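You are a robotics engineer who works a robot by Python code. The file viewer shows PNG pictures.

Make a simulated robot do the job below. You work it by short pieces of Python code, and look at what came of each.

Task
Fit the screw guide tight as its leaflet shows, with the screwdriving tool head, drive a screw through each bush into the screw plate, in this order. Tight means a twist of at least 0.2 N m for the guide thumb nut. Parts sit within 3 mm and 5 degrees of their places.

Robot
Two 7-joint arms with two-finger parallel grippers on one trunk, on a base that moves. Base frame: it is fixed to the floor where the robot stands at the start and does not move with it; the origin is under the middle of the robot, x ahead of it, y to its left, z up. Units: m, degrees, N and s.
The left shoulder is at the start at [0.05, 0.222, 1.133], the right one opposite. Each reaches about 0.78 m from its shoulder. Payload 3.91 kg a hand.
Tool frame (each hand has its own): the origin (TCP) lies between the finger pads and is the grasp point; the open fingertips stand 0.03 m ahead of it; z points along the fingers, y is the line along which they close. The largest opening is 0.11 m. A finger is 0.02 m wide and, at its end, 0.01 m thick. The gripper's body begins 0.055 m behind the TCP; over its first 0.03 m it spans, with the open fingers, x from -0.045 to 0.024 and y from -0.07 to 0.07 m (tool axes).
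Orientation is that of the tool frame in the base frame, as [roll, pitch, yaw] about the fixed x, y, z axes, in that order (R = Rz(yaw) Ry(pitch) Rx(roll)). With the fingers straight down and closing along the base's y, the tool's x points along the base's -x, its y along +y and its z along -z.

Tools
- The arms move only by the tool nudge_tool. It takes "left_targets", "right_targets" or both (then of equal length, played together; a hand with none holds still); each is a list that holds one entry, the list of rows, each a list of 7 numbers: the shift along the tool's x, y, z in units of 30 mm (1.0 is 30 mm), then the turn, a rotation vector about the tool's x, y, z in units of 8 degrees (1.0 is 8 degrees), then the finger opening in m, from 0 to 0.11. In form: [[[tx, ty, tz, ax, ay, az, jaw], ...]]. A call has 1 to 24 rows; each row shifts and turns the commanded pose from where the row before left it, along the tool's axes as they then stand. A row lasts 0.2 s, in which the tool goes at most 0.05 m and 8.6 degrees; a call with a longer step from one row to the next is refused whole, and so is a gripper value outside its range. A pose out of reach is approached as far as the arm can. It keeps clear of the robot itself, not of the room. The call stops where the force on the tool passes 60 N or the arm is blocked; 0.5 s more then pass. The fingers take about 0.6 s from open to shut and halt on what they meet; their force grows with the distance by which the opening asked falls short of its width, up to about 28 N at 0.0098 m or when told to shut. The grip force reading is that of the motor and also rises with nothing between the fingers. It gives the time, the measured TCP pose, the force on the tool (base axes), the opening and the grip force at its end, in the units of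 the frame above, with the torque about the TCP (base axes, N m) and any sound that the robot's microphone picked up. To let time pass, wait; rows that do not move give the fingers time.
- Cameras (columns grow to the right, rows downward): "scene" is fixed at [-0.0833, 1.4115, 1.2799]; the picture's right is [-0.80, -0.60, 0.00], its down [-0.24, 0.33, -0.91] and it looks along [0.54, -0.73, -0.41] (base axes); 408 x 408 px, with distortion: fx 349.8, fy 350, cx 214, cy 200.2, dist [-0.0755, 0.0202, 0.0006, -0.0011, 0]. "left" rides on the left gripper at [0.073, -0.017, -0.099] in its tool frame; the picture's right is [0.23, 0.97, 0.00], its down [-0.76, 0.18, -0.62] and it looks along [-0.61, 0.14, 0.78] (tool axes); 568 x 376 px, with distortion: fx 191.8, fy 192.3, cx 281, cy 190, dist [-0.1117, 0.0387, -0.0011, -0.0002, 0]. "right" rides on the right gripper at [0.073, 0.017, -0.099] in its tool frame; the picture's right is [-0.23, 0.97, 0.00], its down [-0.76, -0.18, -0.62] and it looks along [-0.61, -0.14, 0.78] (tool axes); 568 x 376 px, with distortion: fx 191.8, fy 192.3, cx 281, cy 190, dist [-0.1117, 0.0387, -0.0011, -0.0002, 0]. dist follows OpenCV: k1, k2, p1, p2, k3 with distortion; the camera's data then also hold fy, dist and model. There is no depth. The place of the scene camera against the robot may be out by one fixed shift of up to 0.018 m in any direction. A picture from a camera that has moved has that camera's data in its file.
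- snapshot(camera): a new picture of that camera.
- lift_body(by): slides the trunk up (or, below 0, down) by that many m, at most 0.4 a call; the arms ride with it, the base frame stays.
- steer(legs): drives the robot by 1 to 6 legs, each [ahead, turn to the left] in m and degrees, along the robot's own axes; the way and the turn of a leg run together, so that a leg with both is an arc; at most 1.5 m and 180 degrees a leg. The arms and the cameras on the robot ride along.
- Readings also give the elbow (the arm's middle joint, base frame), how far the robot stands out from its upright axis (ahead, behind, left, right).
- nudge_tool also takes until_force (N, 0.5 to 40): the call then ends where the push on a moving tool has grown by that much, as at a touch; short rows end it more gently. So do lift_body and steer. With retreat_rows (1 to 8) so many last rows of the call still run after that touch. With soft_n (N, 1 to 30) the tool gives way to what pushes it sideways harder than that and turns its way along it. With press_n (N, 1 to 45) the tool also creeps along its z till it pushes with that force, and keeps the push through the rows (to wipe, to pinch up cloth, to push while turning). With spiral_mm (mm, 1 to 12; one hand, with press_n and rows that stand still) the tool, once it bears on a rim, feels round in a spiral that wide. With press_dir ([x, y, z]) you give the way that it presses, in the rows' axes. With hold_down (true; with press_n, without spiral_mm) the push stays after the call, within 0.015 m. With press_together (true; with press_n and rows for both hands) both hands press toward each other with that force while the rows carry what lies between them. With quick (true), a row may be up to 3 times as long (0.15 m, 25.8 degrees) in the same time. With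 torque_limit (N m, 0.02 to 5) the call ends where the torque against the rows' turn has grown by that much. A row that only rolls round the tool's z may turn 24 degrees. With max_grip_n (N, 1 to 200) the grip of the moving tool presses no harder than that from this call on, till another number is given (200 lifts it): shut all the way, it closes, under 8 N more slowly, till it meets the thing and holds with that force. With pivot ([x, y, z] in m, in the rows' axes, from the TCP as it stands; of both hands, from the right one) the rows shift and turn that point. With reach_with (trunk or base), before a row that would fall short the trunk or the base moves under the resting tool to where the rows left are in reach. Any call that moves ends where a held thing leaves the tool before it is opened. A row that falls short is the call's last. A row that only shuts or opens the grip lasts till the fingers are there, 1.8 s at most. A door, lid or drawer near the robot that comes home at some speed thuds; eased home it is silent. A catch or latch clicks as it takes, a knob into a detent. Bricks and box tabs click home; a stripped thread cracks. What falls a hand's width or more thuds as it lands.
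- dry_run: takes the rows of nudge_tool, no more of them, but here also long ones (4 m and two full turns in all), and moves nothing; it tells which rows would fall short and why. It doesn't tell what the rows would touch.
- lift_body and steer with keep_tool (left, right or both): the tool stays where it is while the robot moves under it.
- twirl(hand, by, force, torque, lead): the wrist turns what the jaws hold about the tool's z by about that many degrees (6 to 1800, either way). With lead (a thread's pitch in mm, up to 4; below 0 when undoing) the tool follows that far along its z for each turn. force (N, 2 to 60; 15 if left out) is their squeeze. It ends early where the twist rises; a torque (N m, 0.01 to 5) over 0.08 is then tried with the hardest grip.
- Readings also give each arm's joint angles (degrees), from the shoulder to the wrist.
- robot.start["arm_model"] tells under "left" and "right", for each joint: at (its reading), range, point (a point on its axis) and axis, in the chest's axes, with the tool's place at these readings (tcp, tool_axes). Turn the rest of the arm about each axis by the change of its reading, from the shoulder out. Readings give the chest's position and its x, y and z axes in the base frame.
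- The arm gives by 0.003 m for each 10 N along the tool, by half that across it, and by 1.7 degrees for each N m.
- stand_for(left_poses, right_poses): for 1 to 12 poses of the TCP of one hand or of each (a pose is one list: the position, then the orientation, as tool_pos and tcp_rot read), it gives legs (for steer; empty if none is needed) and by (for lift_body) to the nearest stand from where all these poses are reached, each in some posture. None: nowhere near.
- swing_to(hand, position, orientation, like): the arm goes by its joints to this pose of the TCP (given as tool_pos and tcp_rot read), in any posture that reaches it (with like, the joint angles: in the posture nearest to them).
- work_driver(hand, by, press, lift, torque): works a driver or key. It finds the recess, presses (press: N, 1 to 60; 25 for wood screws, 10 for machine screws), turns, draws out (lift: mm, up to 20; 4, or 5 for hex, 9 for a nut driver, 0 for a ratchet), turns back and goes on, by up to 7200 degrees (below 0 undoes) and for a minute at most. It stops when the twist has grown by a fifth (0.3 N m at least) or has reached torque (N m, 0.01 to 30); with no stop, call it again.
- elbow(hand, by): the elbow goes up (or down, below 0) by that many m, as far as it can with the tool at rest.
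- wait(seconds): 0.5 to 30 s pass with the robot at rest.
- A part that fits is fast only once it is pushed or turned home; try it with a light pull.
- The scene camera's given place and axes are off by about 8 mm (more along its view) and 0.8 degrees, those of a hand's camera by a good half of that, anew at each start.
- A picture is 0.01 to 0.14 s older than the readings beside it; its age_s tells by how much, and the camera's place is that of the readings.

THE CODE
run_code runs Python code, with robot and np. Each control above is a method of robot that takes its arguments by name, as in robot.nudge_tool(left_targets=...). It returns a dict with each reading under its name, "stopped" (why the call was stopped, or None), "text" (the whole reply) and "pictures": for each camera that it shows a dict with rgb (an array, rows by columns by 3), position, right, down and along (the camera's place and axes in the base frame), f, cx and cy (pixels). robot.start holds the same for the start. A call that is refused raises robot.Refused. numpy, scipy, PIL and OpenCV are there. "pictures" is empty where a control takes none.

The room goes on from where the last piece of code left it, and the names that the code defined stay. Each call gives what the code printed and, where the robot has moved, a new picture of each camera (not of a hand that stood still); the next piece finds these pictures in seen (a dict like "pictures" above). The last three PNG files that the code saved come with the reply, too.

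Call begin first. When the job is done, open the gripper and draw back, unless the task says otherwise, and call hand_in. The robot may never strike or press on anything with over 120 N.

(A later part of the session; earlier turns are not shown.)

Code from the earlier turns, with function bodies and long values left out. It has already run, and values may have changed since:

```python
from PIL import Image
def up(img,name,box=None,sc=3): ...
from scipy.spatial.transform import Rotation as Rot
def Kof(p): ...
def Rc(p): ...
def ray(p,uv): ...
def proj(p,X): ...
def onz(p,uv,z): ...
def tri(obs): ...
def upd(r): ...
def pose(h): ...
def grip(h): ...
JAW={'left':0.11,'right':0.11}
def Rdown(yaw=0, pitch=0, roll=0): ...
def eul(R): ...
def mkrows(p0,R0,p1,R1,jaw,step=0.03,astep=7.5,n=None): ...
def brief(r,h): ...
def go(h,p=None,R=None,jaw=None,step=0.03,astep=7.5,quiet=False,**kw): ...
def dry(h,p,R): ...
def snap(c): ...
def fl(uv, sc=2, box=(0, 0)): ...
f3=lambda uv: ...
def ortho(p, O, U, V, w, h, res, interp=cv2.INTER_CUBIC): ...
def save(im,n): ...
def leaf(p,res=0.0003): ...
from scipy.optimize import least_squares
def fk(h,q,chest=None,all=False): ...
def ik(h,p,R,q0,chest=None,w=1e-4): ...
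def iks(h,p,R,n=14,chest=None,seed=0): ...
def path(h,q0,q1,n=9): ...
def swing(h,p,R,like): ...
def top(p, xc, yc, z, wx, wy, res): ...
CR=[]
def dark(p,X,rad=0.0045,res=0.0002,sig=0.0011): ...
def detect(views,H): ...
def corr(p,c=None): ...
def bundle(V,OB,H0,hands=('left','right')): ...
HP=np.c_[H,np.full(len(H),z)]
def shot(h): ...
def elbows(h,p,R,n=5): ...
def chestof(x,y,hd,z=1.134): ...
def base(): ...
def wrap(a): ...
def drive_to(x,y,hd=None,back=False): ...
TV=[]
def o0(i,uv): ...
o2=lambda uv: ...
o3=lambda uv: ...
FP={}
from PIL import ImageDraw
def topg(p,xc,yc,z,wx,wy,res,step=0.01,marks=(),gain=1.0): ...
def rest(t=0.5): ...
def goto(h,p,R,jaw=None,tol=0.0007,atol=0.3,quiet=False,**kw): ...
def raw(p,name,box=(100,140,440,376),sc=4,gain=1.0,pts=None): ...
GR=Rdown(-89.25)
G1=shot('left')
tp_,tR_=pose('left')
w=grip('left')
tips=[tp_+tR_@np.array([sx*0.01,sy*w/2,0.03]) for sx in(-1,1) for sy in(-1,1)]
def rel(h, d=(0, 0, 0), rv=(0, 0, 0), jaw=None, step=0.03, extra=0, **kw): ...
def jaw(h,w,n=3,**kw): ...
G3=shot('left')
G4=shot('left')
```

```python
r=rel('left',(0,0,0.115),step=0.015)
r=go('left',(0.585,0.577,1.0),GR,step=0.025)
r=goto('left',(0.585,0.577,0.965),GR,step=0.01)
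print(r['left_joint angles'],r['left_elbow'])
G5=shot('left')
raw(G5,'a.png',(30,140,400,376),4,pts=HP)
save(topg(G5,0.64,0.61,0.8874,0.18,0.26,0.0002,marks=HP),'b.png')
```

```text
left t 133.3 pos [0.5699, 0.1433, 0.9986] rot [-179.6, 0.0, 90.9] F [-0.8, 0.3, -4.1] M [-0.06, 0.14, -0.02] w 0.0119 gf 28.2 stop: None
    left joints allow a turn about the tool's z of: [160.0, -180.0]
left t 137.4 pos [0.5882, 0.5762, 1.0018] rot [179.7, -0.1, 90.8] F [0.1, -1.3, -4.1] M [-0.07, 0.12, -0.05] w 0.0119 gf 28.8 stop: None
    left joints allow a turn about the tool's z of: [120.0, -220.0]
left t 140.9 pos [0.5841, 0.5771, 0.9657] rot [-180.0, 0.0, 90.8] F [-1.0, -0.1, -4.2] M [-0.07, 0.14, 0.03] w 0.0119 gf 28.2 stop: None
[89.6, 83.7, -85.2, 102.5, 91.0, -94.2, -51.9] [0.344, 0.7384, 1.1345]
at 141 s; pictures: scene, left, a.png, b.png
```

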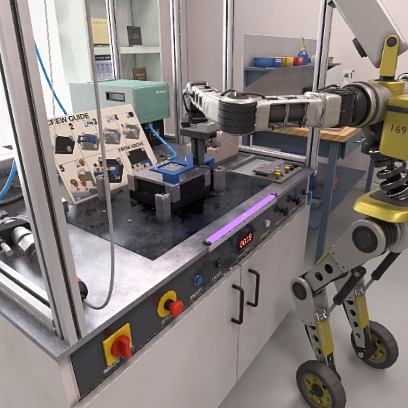

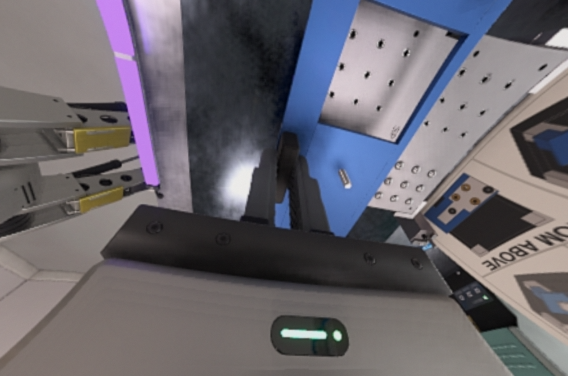

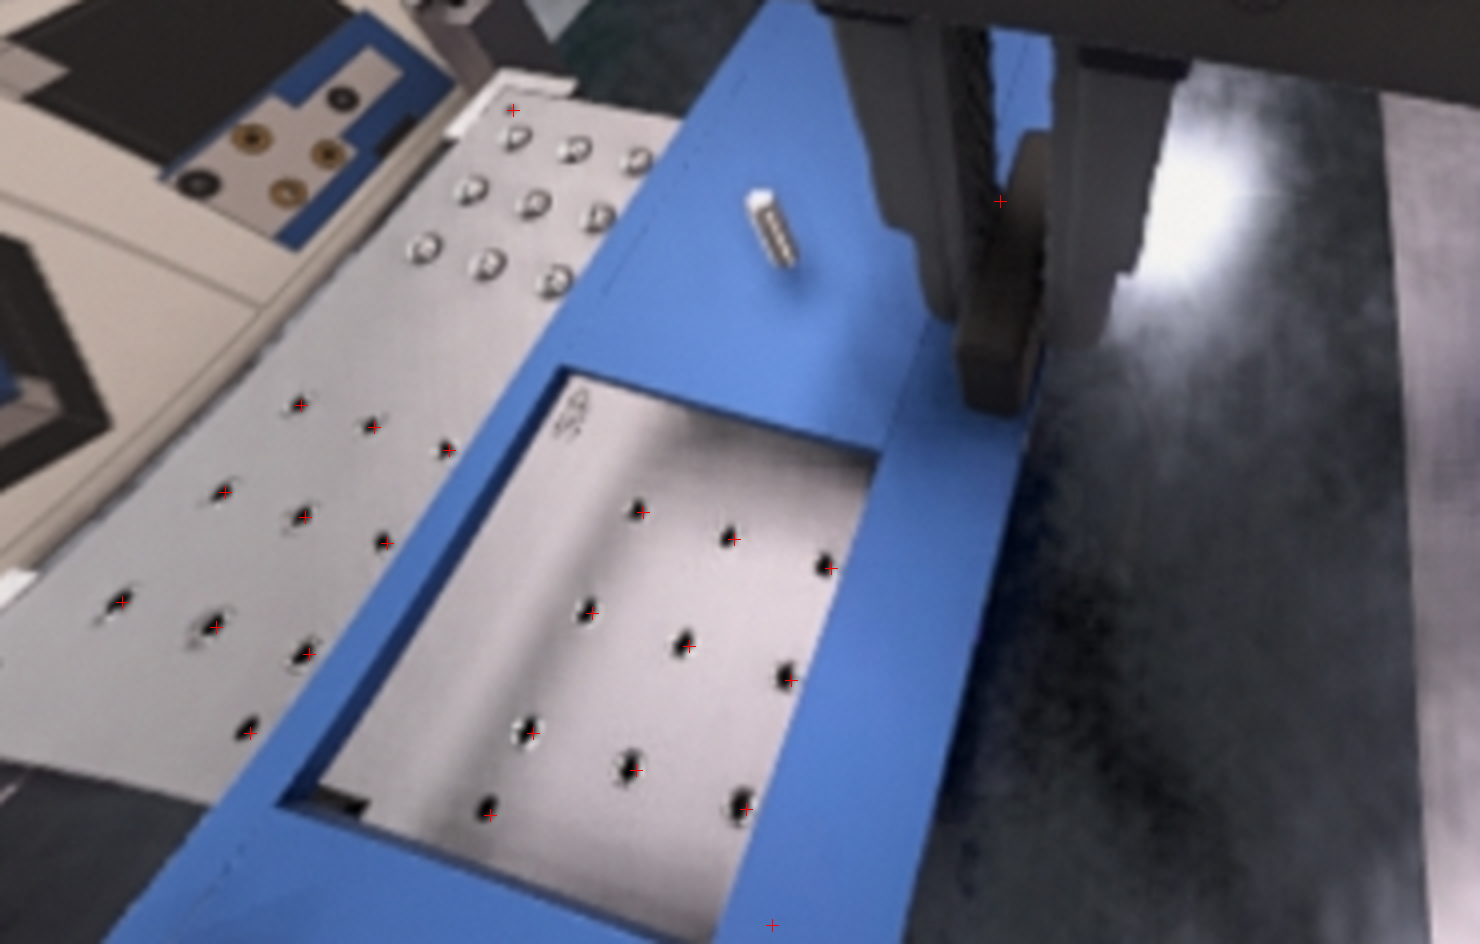

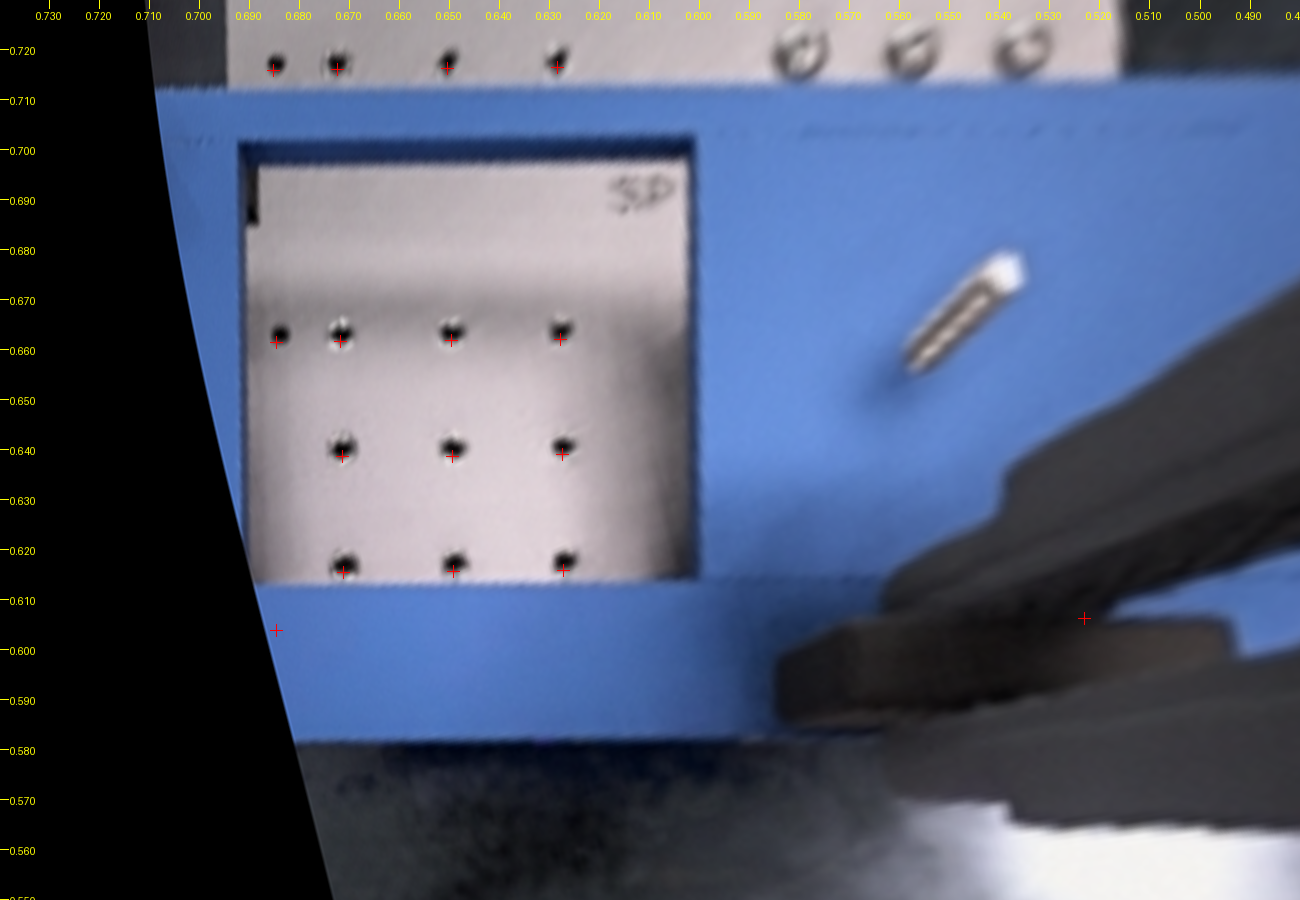

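```python
def shifted(p,x):
    q=dict(p);dR=Rot.from_rotvec(x[3:]).as_matrix()
    q['position']=p['tp']+dR@(p['position']-p['tp'])+x[:3];q['tp']=p['tp']+x[:3];q['tR']=dR@p['tR']
    q['right'],q['down'],q['along']=(dR@Rc(p)).T
    return q
def reg_obs(p,X,uv,verbose=True):
    X=np.array(X);uv=np.array(uv)
    def f(x): return np.r_[((np.atleast_2d(proj(shifted(p,x),X))-uv)/0.3).ravel(),x[:2]/0.0015,x[2]/0.0008,x[3:]/0.002]
    o=least_squares(f,np.zeros(6),loss='soft_l1',x_scale=0.001)
    if verbose: print('reg n',len(X),'shift mm',o.x[:3]*1000,'deg',np.degrees(o.x[3:]),'rms px',round(np.std(o.fun[:-6])*0.3,2))
    return shifted(p,o.x)
def reg(p,H=None):
    H=HP if H is None else H
    X=[];uv=[]
    for h in H:
        Y=dark(p,h)
        if Y is not None: X.append(h);uv.append(proj(p,Y))
    return reg_obs(p,X,uv)
G5r=reg(G5);print(G5r['tp'])
WIN=np.array([(0.5908,0.2467),(0.5917,0.1778),(0.6583,0.2478),(0.6594,0.179)])
WT=WIN+np.array([0.0148,0.4363])
def bluepic(g,name='a.png'):
    save(topg(g,0.635,0.635,g['tp'][2]-0.0333,0.13,0.15,0.00012,marks=WT),name)
bluepic(G5r)
save(topg(G3,0.635-0.0148,0.635-0.4363,0.8383,0.13,0.15,0.00012,marks=WIN),'b.png')
```

```text
reg n 17 shift mm [-1.9443  0.1957  0.3762] deg [ 0.0497 -0.029  -0.0626] rms px 0.15
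[0.5822 0.5773 0.9661]
at 141 s; pictures: a.png, b.png
```

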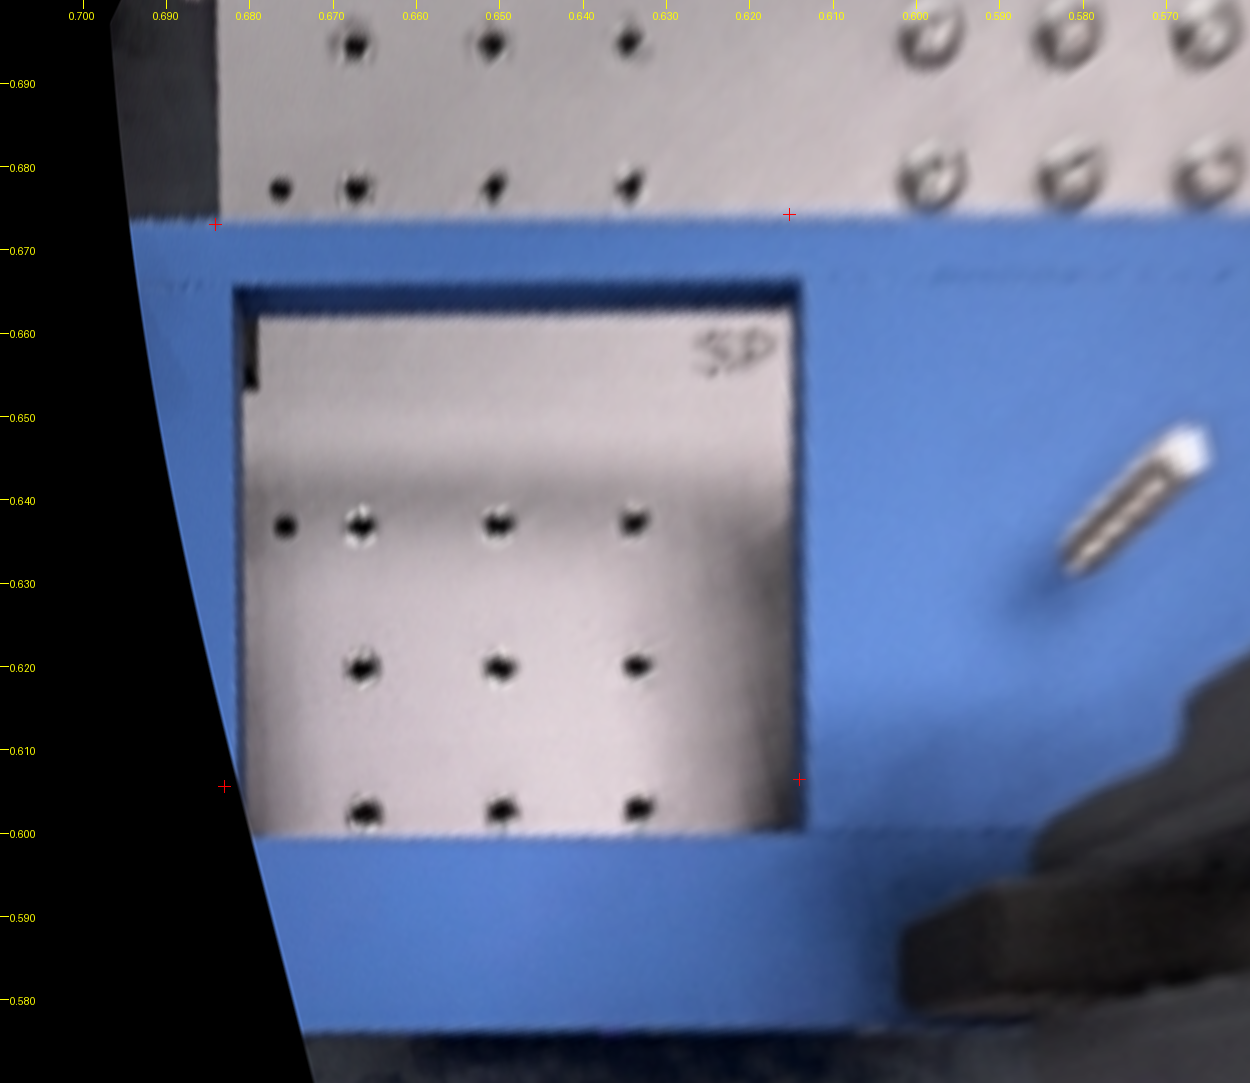

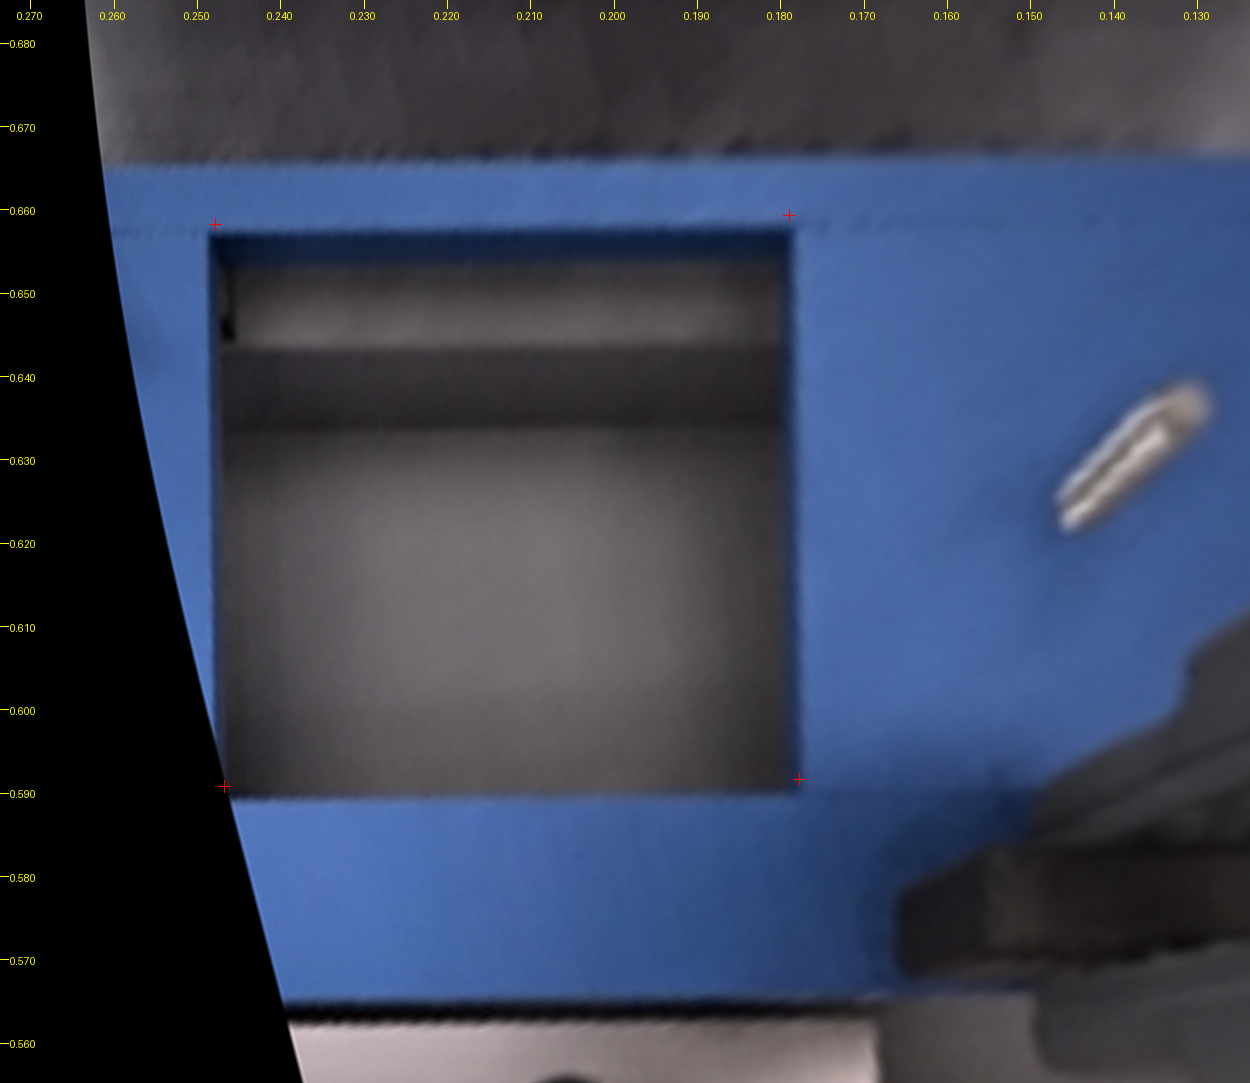

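```python
r=rel('left',(0.0035,0.0008,-0.003),extra=3)
g=reg(shot('left'));print(g['tp'])
r=rel('left',(0,0,-0.016),step=0.002,until_force=3)
rest();g=reg(shot('left'));print(g['tp']);bluepic(g)
```

```text
left t 141.8 pos [0.5881, 0.5785, 0.9616] rot [-180.0, 0.0, 90.8] F [0.3, 0.2, -4.0] M [-0.06, 0.15, -0.01] w 0.0119 gf 28.2 stop: None
    left joints allow a turn about the tool's z of: [120.0, -220.0]
reg n 15 shift mm [-0.8712 -0.0472  0.0176] deg [ 0.0273 -0.0064  0.0171] rms px 0.18
[0.5872 0.5785 0.9616]
left t 143.9 pos [0.5899, 0.5786, 0.946] rot [-179.6, -0.3, 90.7] F [-1.5, 0.9, -3.6] M [0.15, 0.15, 0.23] w 0.0119 gf 28.1 stop: None
    left joints allow a turn about the tool's z of: [120.0, -220.0]
reg n 14 shift mm [-0.9471  1.8859 -1.0309] deg [ 0.0323  0.0586 -0.0054] rms px 0.16
[0.5891 0.5806 0.945 ]
at 144 s; pictures: scene, left, a.png
```

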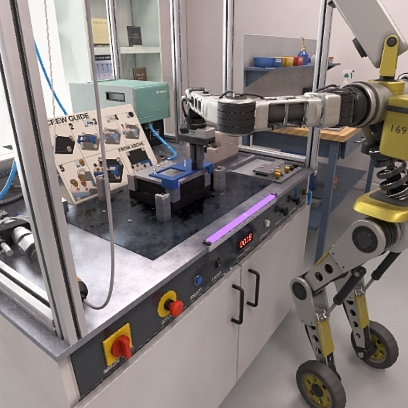

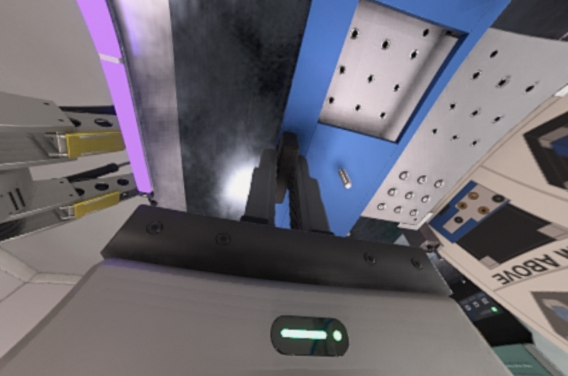

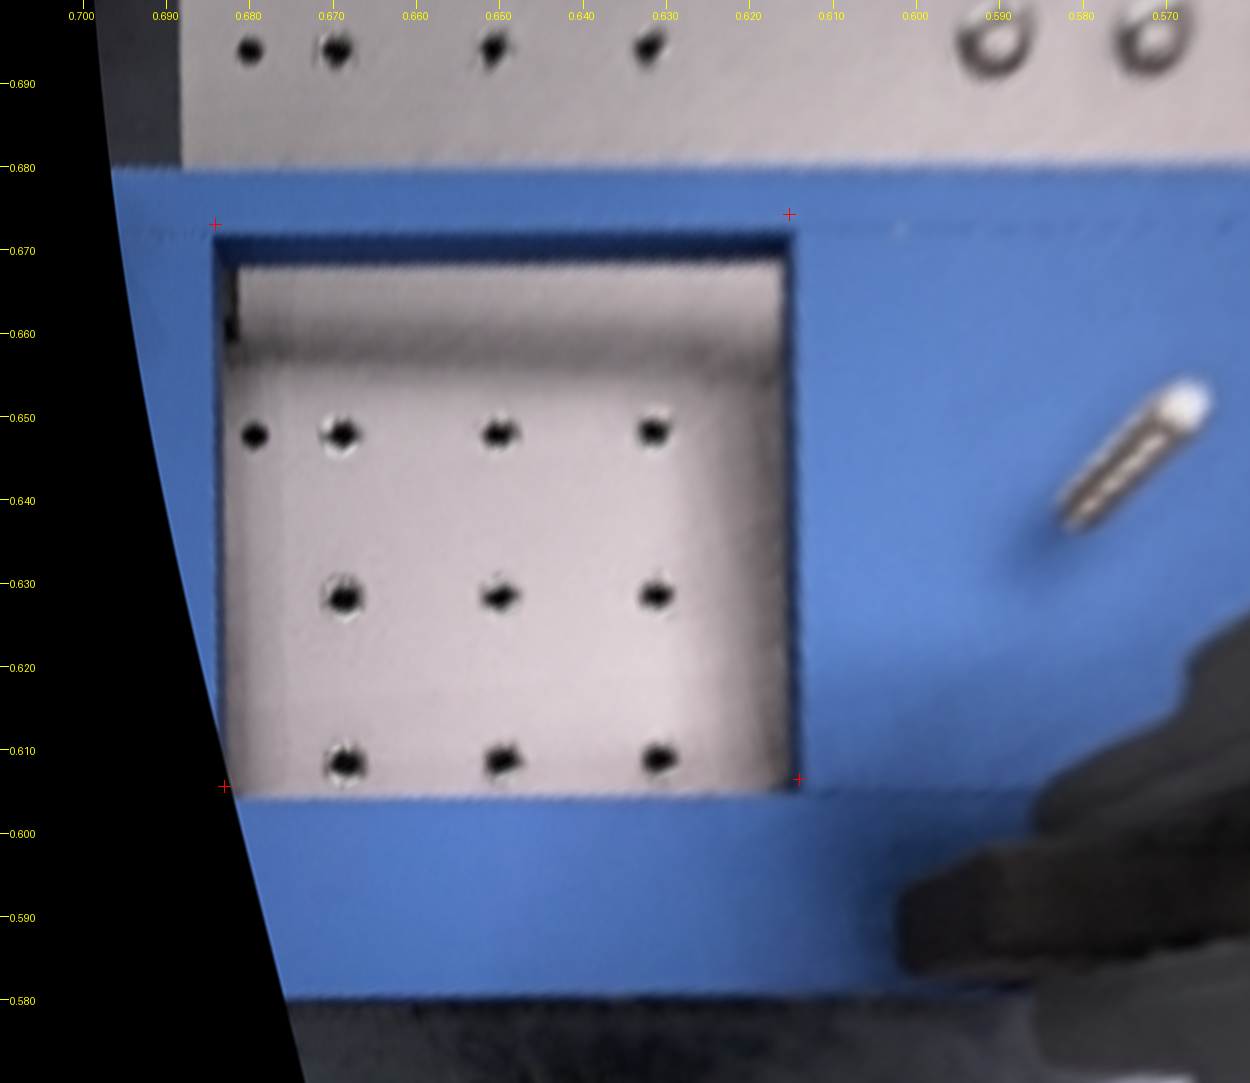

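```python
r=rel('left',(-0.0005,0,-0.022),step=0.002,until_force=7)
r=rest();brief(r,'left');g=reg(shot('left'));print(g['tp']);bluepic(g)
```

```text
left t 146.9 pos [0.5895, 0.5776, 0.9351] rot [-179.9, 0.0, 90.7] F [-0.6, -0.2, -2.7] M [0.02, 0.04, 0.06] w 0.0119 gf 28.3 stop: stopped in row 10 (left hand): the force on the tool changed by as much as was asked; the commanded pose now lies on the row's line, as far along as the tool got
    left joints allow a turn about the tool's z of: [120.0, -220.0] | stopped in row 10 (left hand): the force on the tool changed by as much as was asked; the commanded pose now lies on the row's line, as far along as the tool got
left t 147.5 pos [0.5895, 0.5776, 0.9351] rot [-179.9, 0.0, 90.7] F [-0.1, 0.7, -1.4] M [0.04, 0.04, 0.07] w 0.0119 gf 27.7 stop: None
reg n 15 shift mm [-1.5605  0.4332 -0.2235] deg [ 0.0484  0.0353 -0.1108] rms px 0.23
[0.5879 0.578  0.9349]
at 147 s; pictures: scene, left, a.png
```

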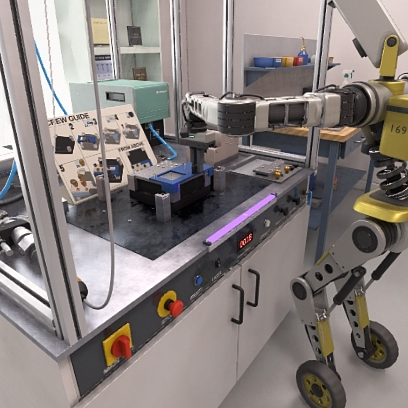

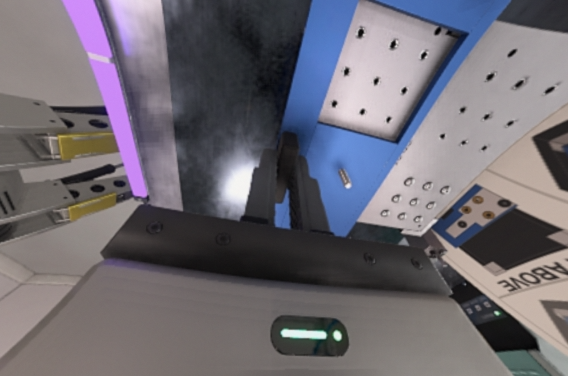

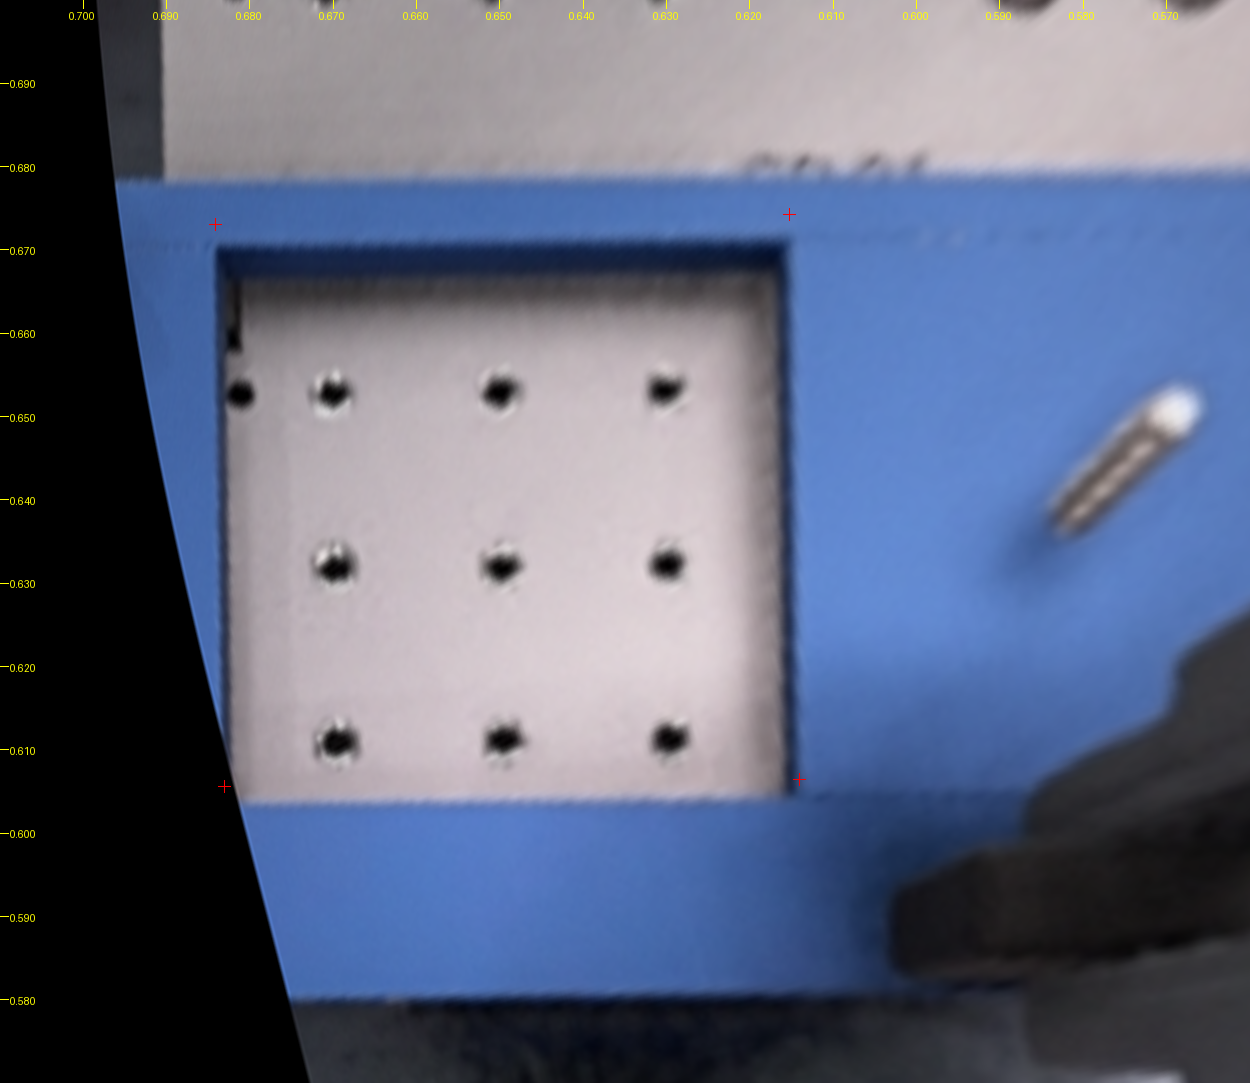

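```python
r=rel('left',(0.005,0,0),step=0.0005,until_force=6)
r=rest();brief(r,'left');g=reg(shot('left'));print(g['tp'])
r=rel('left',(0,0,-0.005),step=0.0005,until_force=9)
r=rest();brief(r,'left');g=reg(shot('left'));print(g['tp']);bluepic(g)
```

```text
left t 149.7 pos [0.5897, 0.5775, 0.9353] rot [-179.8, 0.0, 90.8] F [-1.3, 1.0, -3.4] M [0.03, 0.11, 0.14] w 0.0119 gf 27.6 stop: stopped in row 9 (left hand): the force on the tool changed by as much as was asked; the commanded pose now lies on the row's line, as far along as the tool got
    left joints allow a turn about the tool's z of: [120.0, -220.0] | stopped in row 9 (left hand): the force on the tool changed by as much as was asked; the commanded pose now lies on the row's line, as far along as the tool got
left t 150.2 pos [0.5897, 0.5775, 0.9353] rot [-179.8, 0.0, 90.8] F [-2.1, 1.3, -2.7] M [0.03, 0.08, 0.11] w 0.0119 gf 27.7 stop: None
reg n 15 shift mm [-1.5243  0.4645 -0.1597] deg [ 0.0794  0.0619 -0.111 ] rms px 0.21
[0.5882 0.578  0.9351]
left t 152.7 pos [0.5895, 0.5776, 0.9351] rot [-179.9, 0.0, 90.8] F [-1.1, -0.6, -2.1] M [0.03, 0.03, 0.11] w 0.0119 gf 28.5 stop: stopped in row 10 (left hand): the force on the tool changed by as much as was asked; the commanded pose now lies on the row's line, as far along as the tool got
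    left joints allow a turn about the tool's z of: [120.0, -220.0] | stopped in row 10 (left hand): the force on the tool changed by as much as was asked; the commanded pose now lies on the row's line, as far along as the tool got
left t 153.2 pos [0.5895, 0.5776, 0.9351] rot [-179.9, 0.0, 90.8] F [-0.6, 0.3, -3.0] M [-0.01, 0.08, 0.11] w 0.0119 gf 27.6 stop: None
reg n 16 shift mm [-1.499   0.4781 -0.2709] deg [ 0.0619  0.0534 -0.0957] rms px 0.21
[0.588  0.5781 0.9348]
at 153 s; pictures: scene, a.png
```

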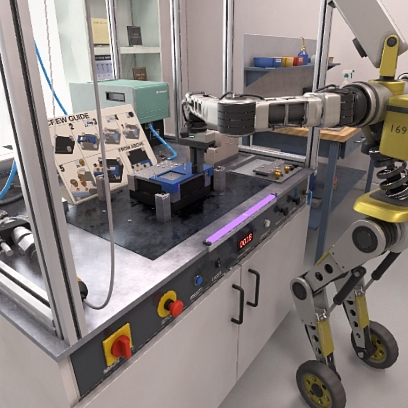

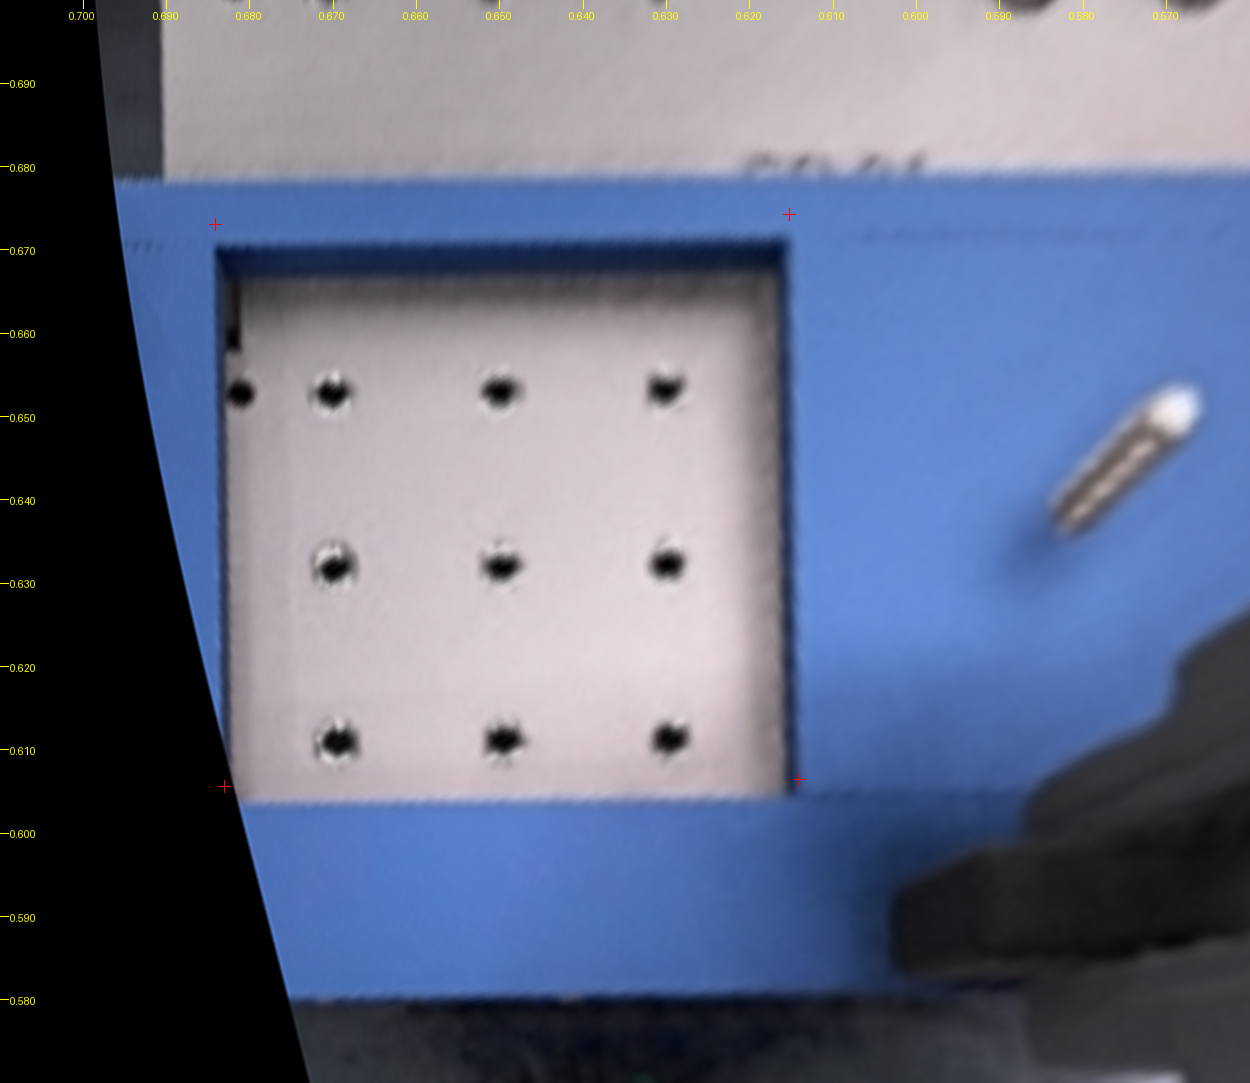

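```python
r=rel('left',(0.001,0,-0.002),step=0.001,extra=3)
r=rel('left',(-0.0005,0,0.001),step=0.001,extra=2)
r=jaw('left',0.034,3)
r=rel('left',(0,0,0.05),step=0.015)
r=go('left',(0.66,0.62,1.0),Rdown(0,0),jaw=0.08);rest()
g1=reg(shot('left'))
r=go('left',(0.56,0.62,0.97),Rdown(0,15));rest()
g2=shot('left')
save(topg(g1,0.635,0.605,0.900,0.15,0.25,0.0002,marks=WT),'a.png')
raw(g2,'b.png')
```

```text
left t 154.4 pos [0.5895, 0.5776, 0.9351] rot [-179.9, 0.0, 90.8] F [-3.4, -0.5, 3.7] M [0.05, 0.1, 0.14] w 0.0119 gf 27.7 stop: None
    left joints allow a turn about the tool's z of: [110.0, -220.0]
left t 155.3 pos [0.5896, 0.5776, 0.9351] rot [-179.8, 0.0, 90.8] F [-2.0, -1.7, -0.9] M [0.05, 0.08, 0.12] w 0.0119 gf 28.2 stop: None
    left joints allow a turn about the tool's z of: [120.0, -220.0]
left t 157.3 pos [0.591, 0.578, 0.935] rot [-179.9, 0.0, 90.3] F [0.0, 0.8, 0.1] M [0.02, 0.02, 0.01] w 0.0336 gf 0.1 stop: None
    left joints allow a turn about the tool's z of: [120.0, -220.0]
left t 158.6 pos [0.5912, 0.5781, 0.984] rot [179.9, 0.1, 90.2] F [-0.3, -0.2, 0.1] M [0.01, 0.03, 0.01] w 0.0336 gf 0.2 stop: None
    left joints allow a turn about the tool's z of: [120.0, -220.0]
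left t 161.7 pos [0.6596, 0.6192, 0.9993] rot [179.7, 0.2, -179.8] F [-1.2, -0.1, 0.8] M [0.01, -0.06, 0.01] w 0.0802 gf 0.1 stop: None
    left joints allow a turn about the tool's z of: [190.0, -150.0]
reg n 15 shift mm [-0.532  -0.3844 -0.2818] deg [-0.0247  0.0295  0.0518] rms px 0.21
left t 163.4 pos [0.5616, 0.6197, 0.9703] rot [-179.7, 14.7, -179.9] F [0.5, 0.5, -0.2] M [0.03, 0.03, 0.0] w 0.0802 gf 0.1 stop: None
    left joints allow a turn about the tool's z of: [200.0, -130.0]
at 164 s; pictures: scene, left, a.png, b.png
```

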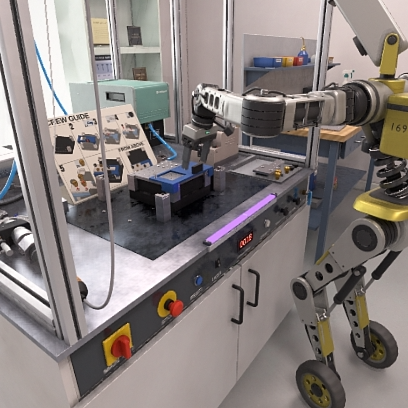

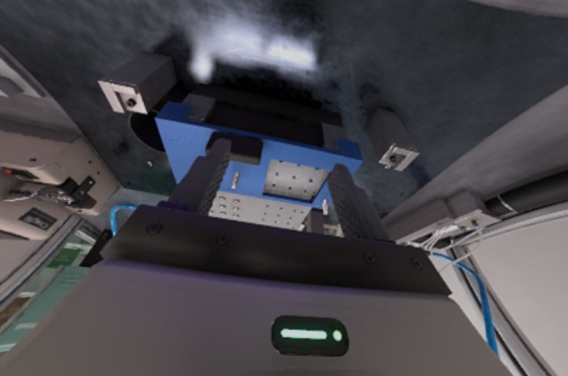

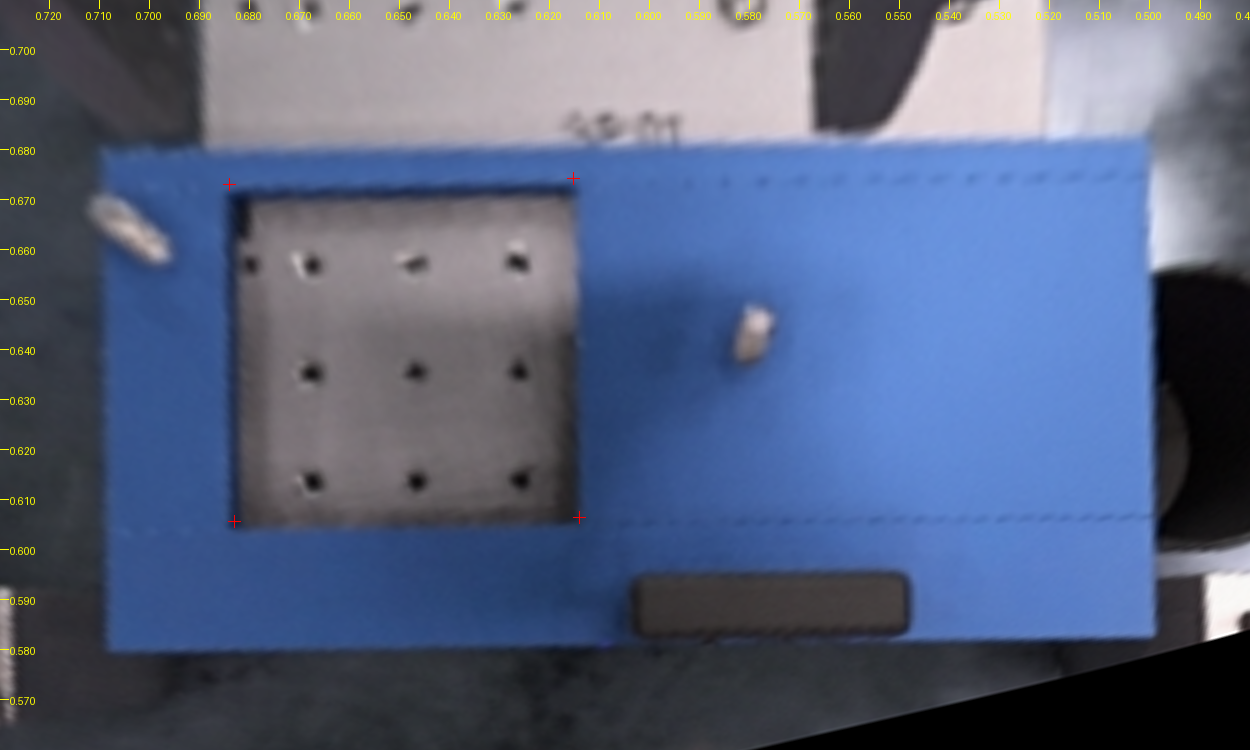

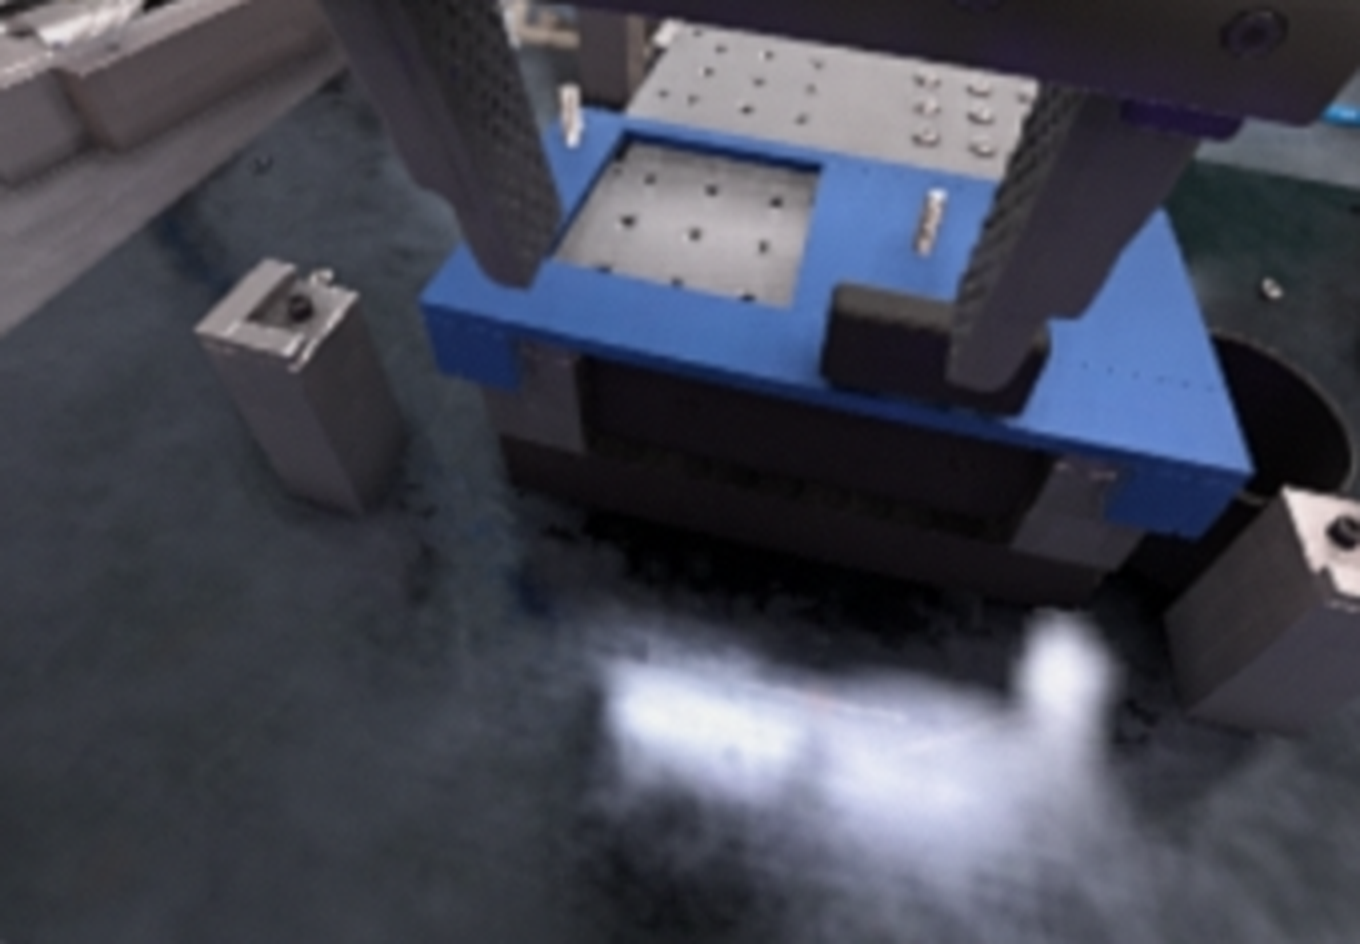

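```python
g2=reg(g2)
r=go('left',(0.64,0.62,0.98),Rdown(0,0),jaw=0.11);rest()
g3=reg(shot('left'))
r=go('left',(0.64,0.64,0.98),Rdown(-90,0));rest()
g4=reg(shot('left'))
SV=[g1,g2,g3,g4]
def patches(views,pts,w=0.03,res=0.0001,gain=1.0):
    return np.vstack([np.hstack([topg(g,X[0],X[1],X[2],w,w,res,step=0.005,marks=[X],gain=gain) for g in views]) for X in pts])
save(patches(SV,[(0.6603,0.699,0.922),(0.640,0.581,0.922),(0.58,0.708,0.902),(0.583,0.50,0.902)]),'a.png')
```

```text
reg n 19 shift mm [-1.8933  1.2748 -0.8088] deg [-0.0094  0.0435  0.1355] rms px 0.18
left t 164.9 pos [0.6375, 0.6213, 0.9787] rot [-179.9, -0.1, 180.0] F [-0.5, 0.2, 0.1] M [-0.01, -0.04, 0.0] w 0.11 gf 0.0 stop: None
    left joints allow a turn about the tool's z of: [190.0, -140.0]
reg n 17 shift mm [-0.4355  0.8092 -0.4628] deg [0.0074 0.0531 0.0021] rms px 0.15
left t 168.4 pos [0.6428, 0.6398, 0.9807] rot [179.8, 0.3, 89.7] F [-0.6, -0.2, 0.1] M [-0.03, -0.02, -0.04] w 0.11 gf 0.1 stop: None
    left joints allow a turn about the tool's z of: [100.0, -240.0]
reg n 21 shift mm [-1.6244  1.1108 -0.0016] deg [0.0548 0.0007 0.0276] rms px 0.18
at 169 s; pictures: scene, left, a.png
```

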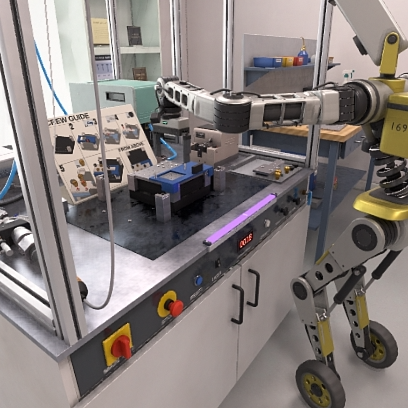

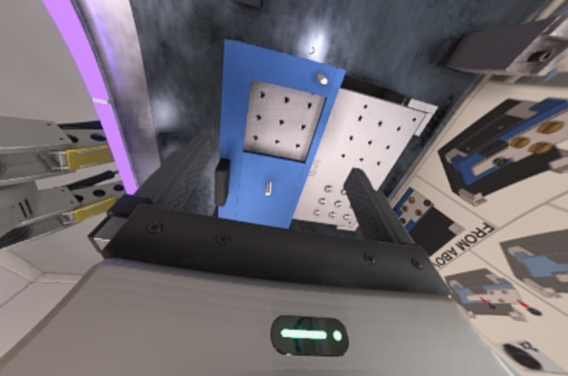

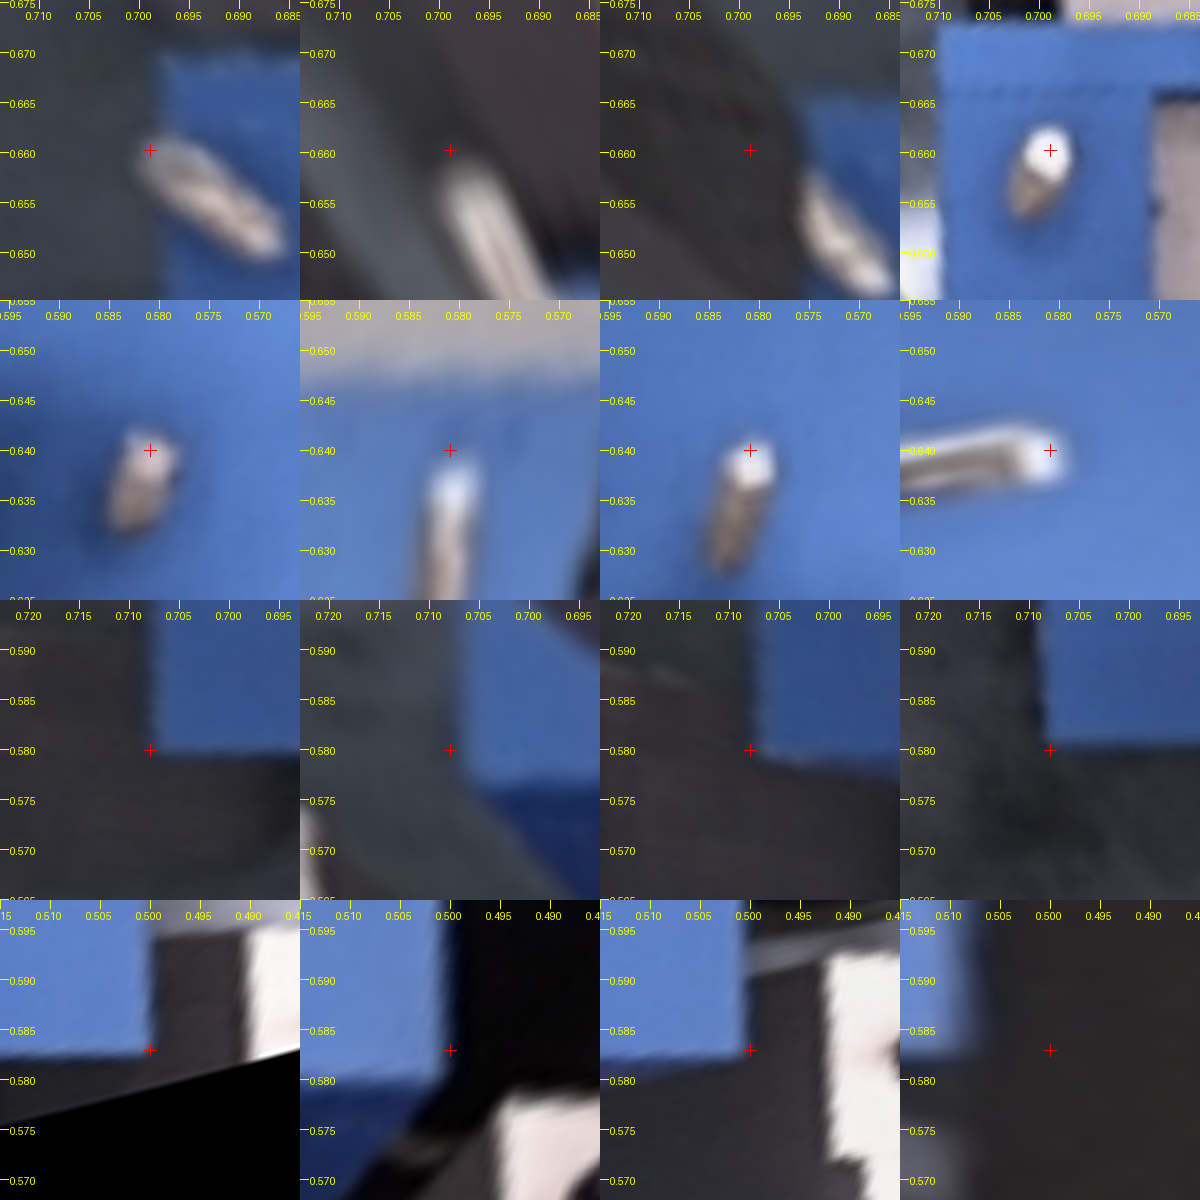

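```python
def ptri(views,X,uvs,res=0.0001,c=150):
    ob=[(g,proj(g,(X[0]+(c-uv[1])*res,X[1]+(c-uv[0])*res,X[2]))) for g,uv in zip(views,uvs) if uv is not None]
    Y,e=tri(ob);print(Y,np.array(e).tolist());return Y
SL=ptri(SV,(0.6603,0.699,0.922),[(163,163),(170,190),None,(149,155)])
SR=ptri(SV,(0.640,0.581,0.922),[(153,157),(154,188),(151,164),(140,155)])
ptri(SV,(0.58,0.708,0.902),[(157,152),(167,190),(157,156),(147,143)])
ptri(SV,(0.583,0.50,0.902),[(153,157),(146,180),(146,156),None])
print(SL-SR,FP['bp holeL']-FP['bp holeR'])
r=go('left',(0.53,0.35,1.0),Rdown(-90,0),jaw=0.058,quiet=True)
r=goto('left',(0.527,0.15,0.90),GR)
g=shot('left');BP1=g
save(topg(g,0.52,0.17,0.829,0.16,0.24,0.0002,marks=[FP[k] for k in FP if k.startswith('bp')]),'a.png')
```

```text
[0.6602 0.6989 0.9195] [[-0.2, 0.1], [0.0, 0.0], [-0.2, -0.2]]
[0.6398 0.5803 0.9196] [[-0.1, -0.3], [0.1, 0.2], [-0.3, -0.0], [0.1, -0.2]]
[0.5796 0.7089 0.8984] [[-0.2, -0.2], [-0.3, 0.5], [-0.4, -0.3], [-0.3, -1.2]]
[0.5825 0.4983 0.8989] [[0.4, 0.5], [0.1, 0.0], [-0.5, -0.5]]
[ 0.0204  0.1186 -0.0001] [ 0.0209  0.1173 -0.0009]
left t 176.0 pos [0.5256, 0.1512, 0.8998] rot [-180.0, -0.2, 90.3] F [0.1, 0.5, -0.1] M [-0.02, -0.01, 0.01] w 0.0575 gf 0.1 stop: None
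at 176 s; pictures: scene, left, a.png
```

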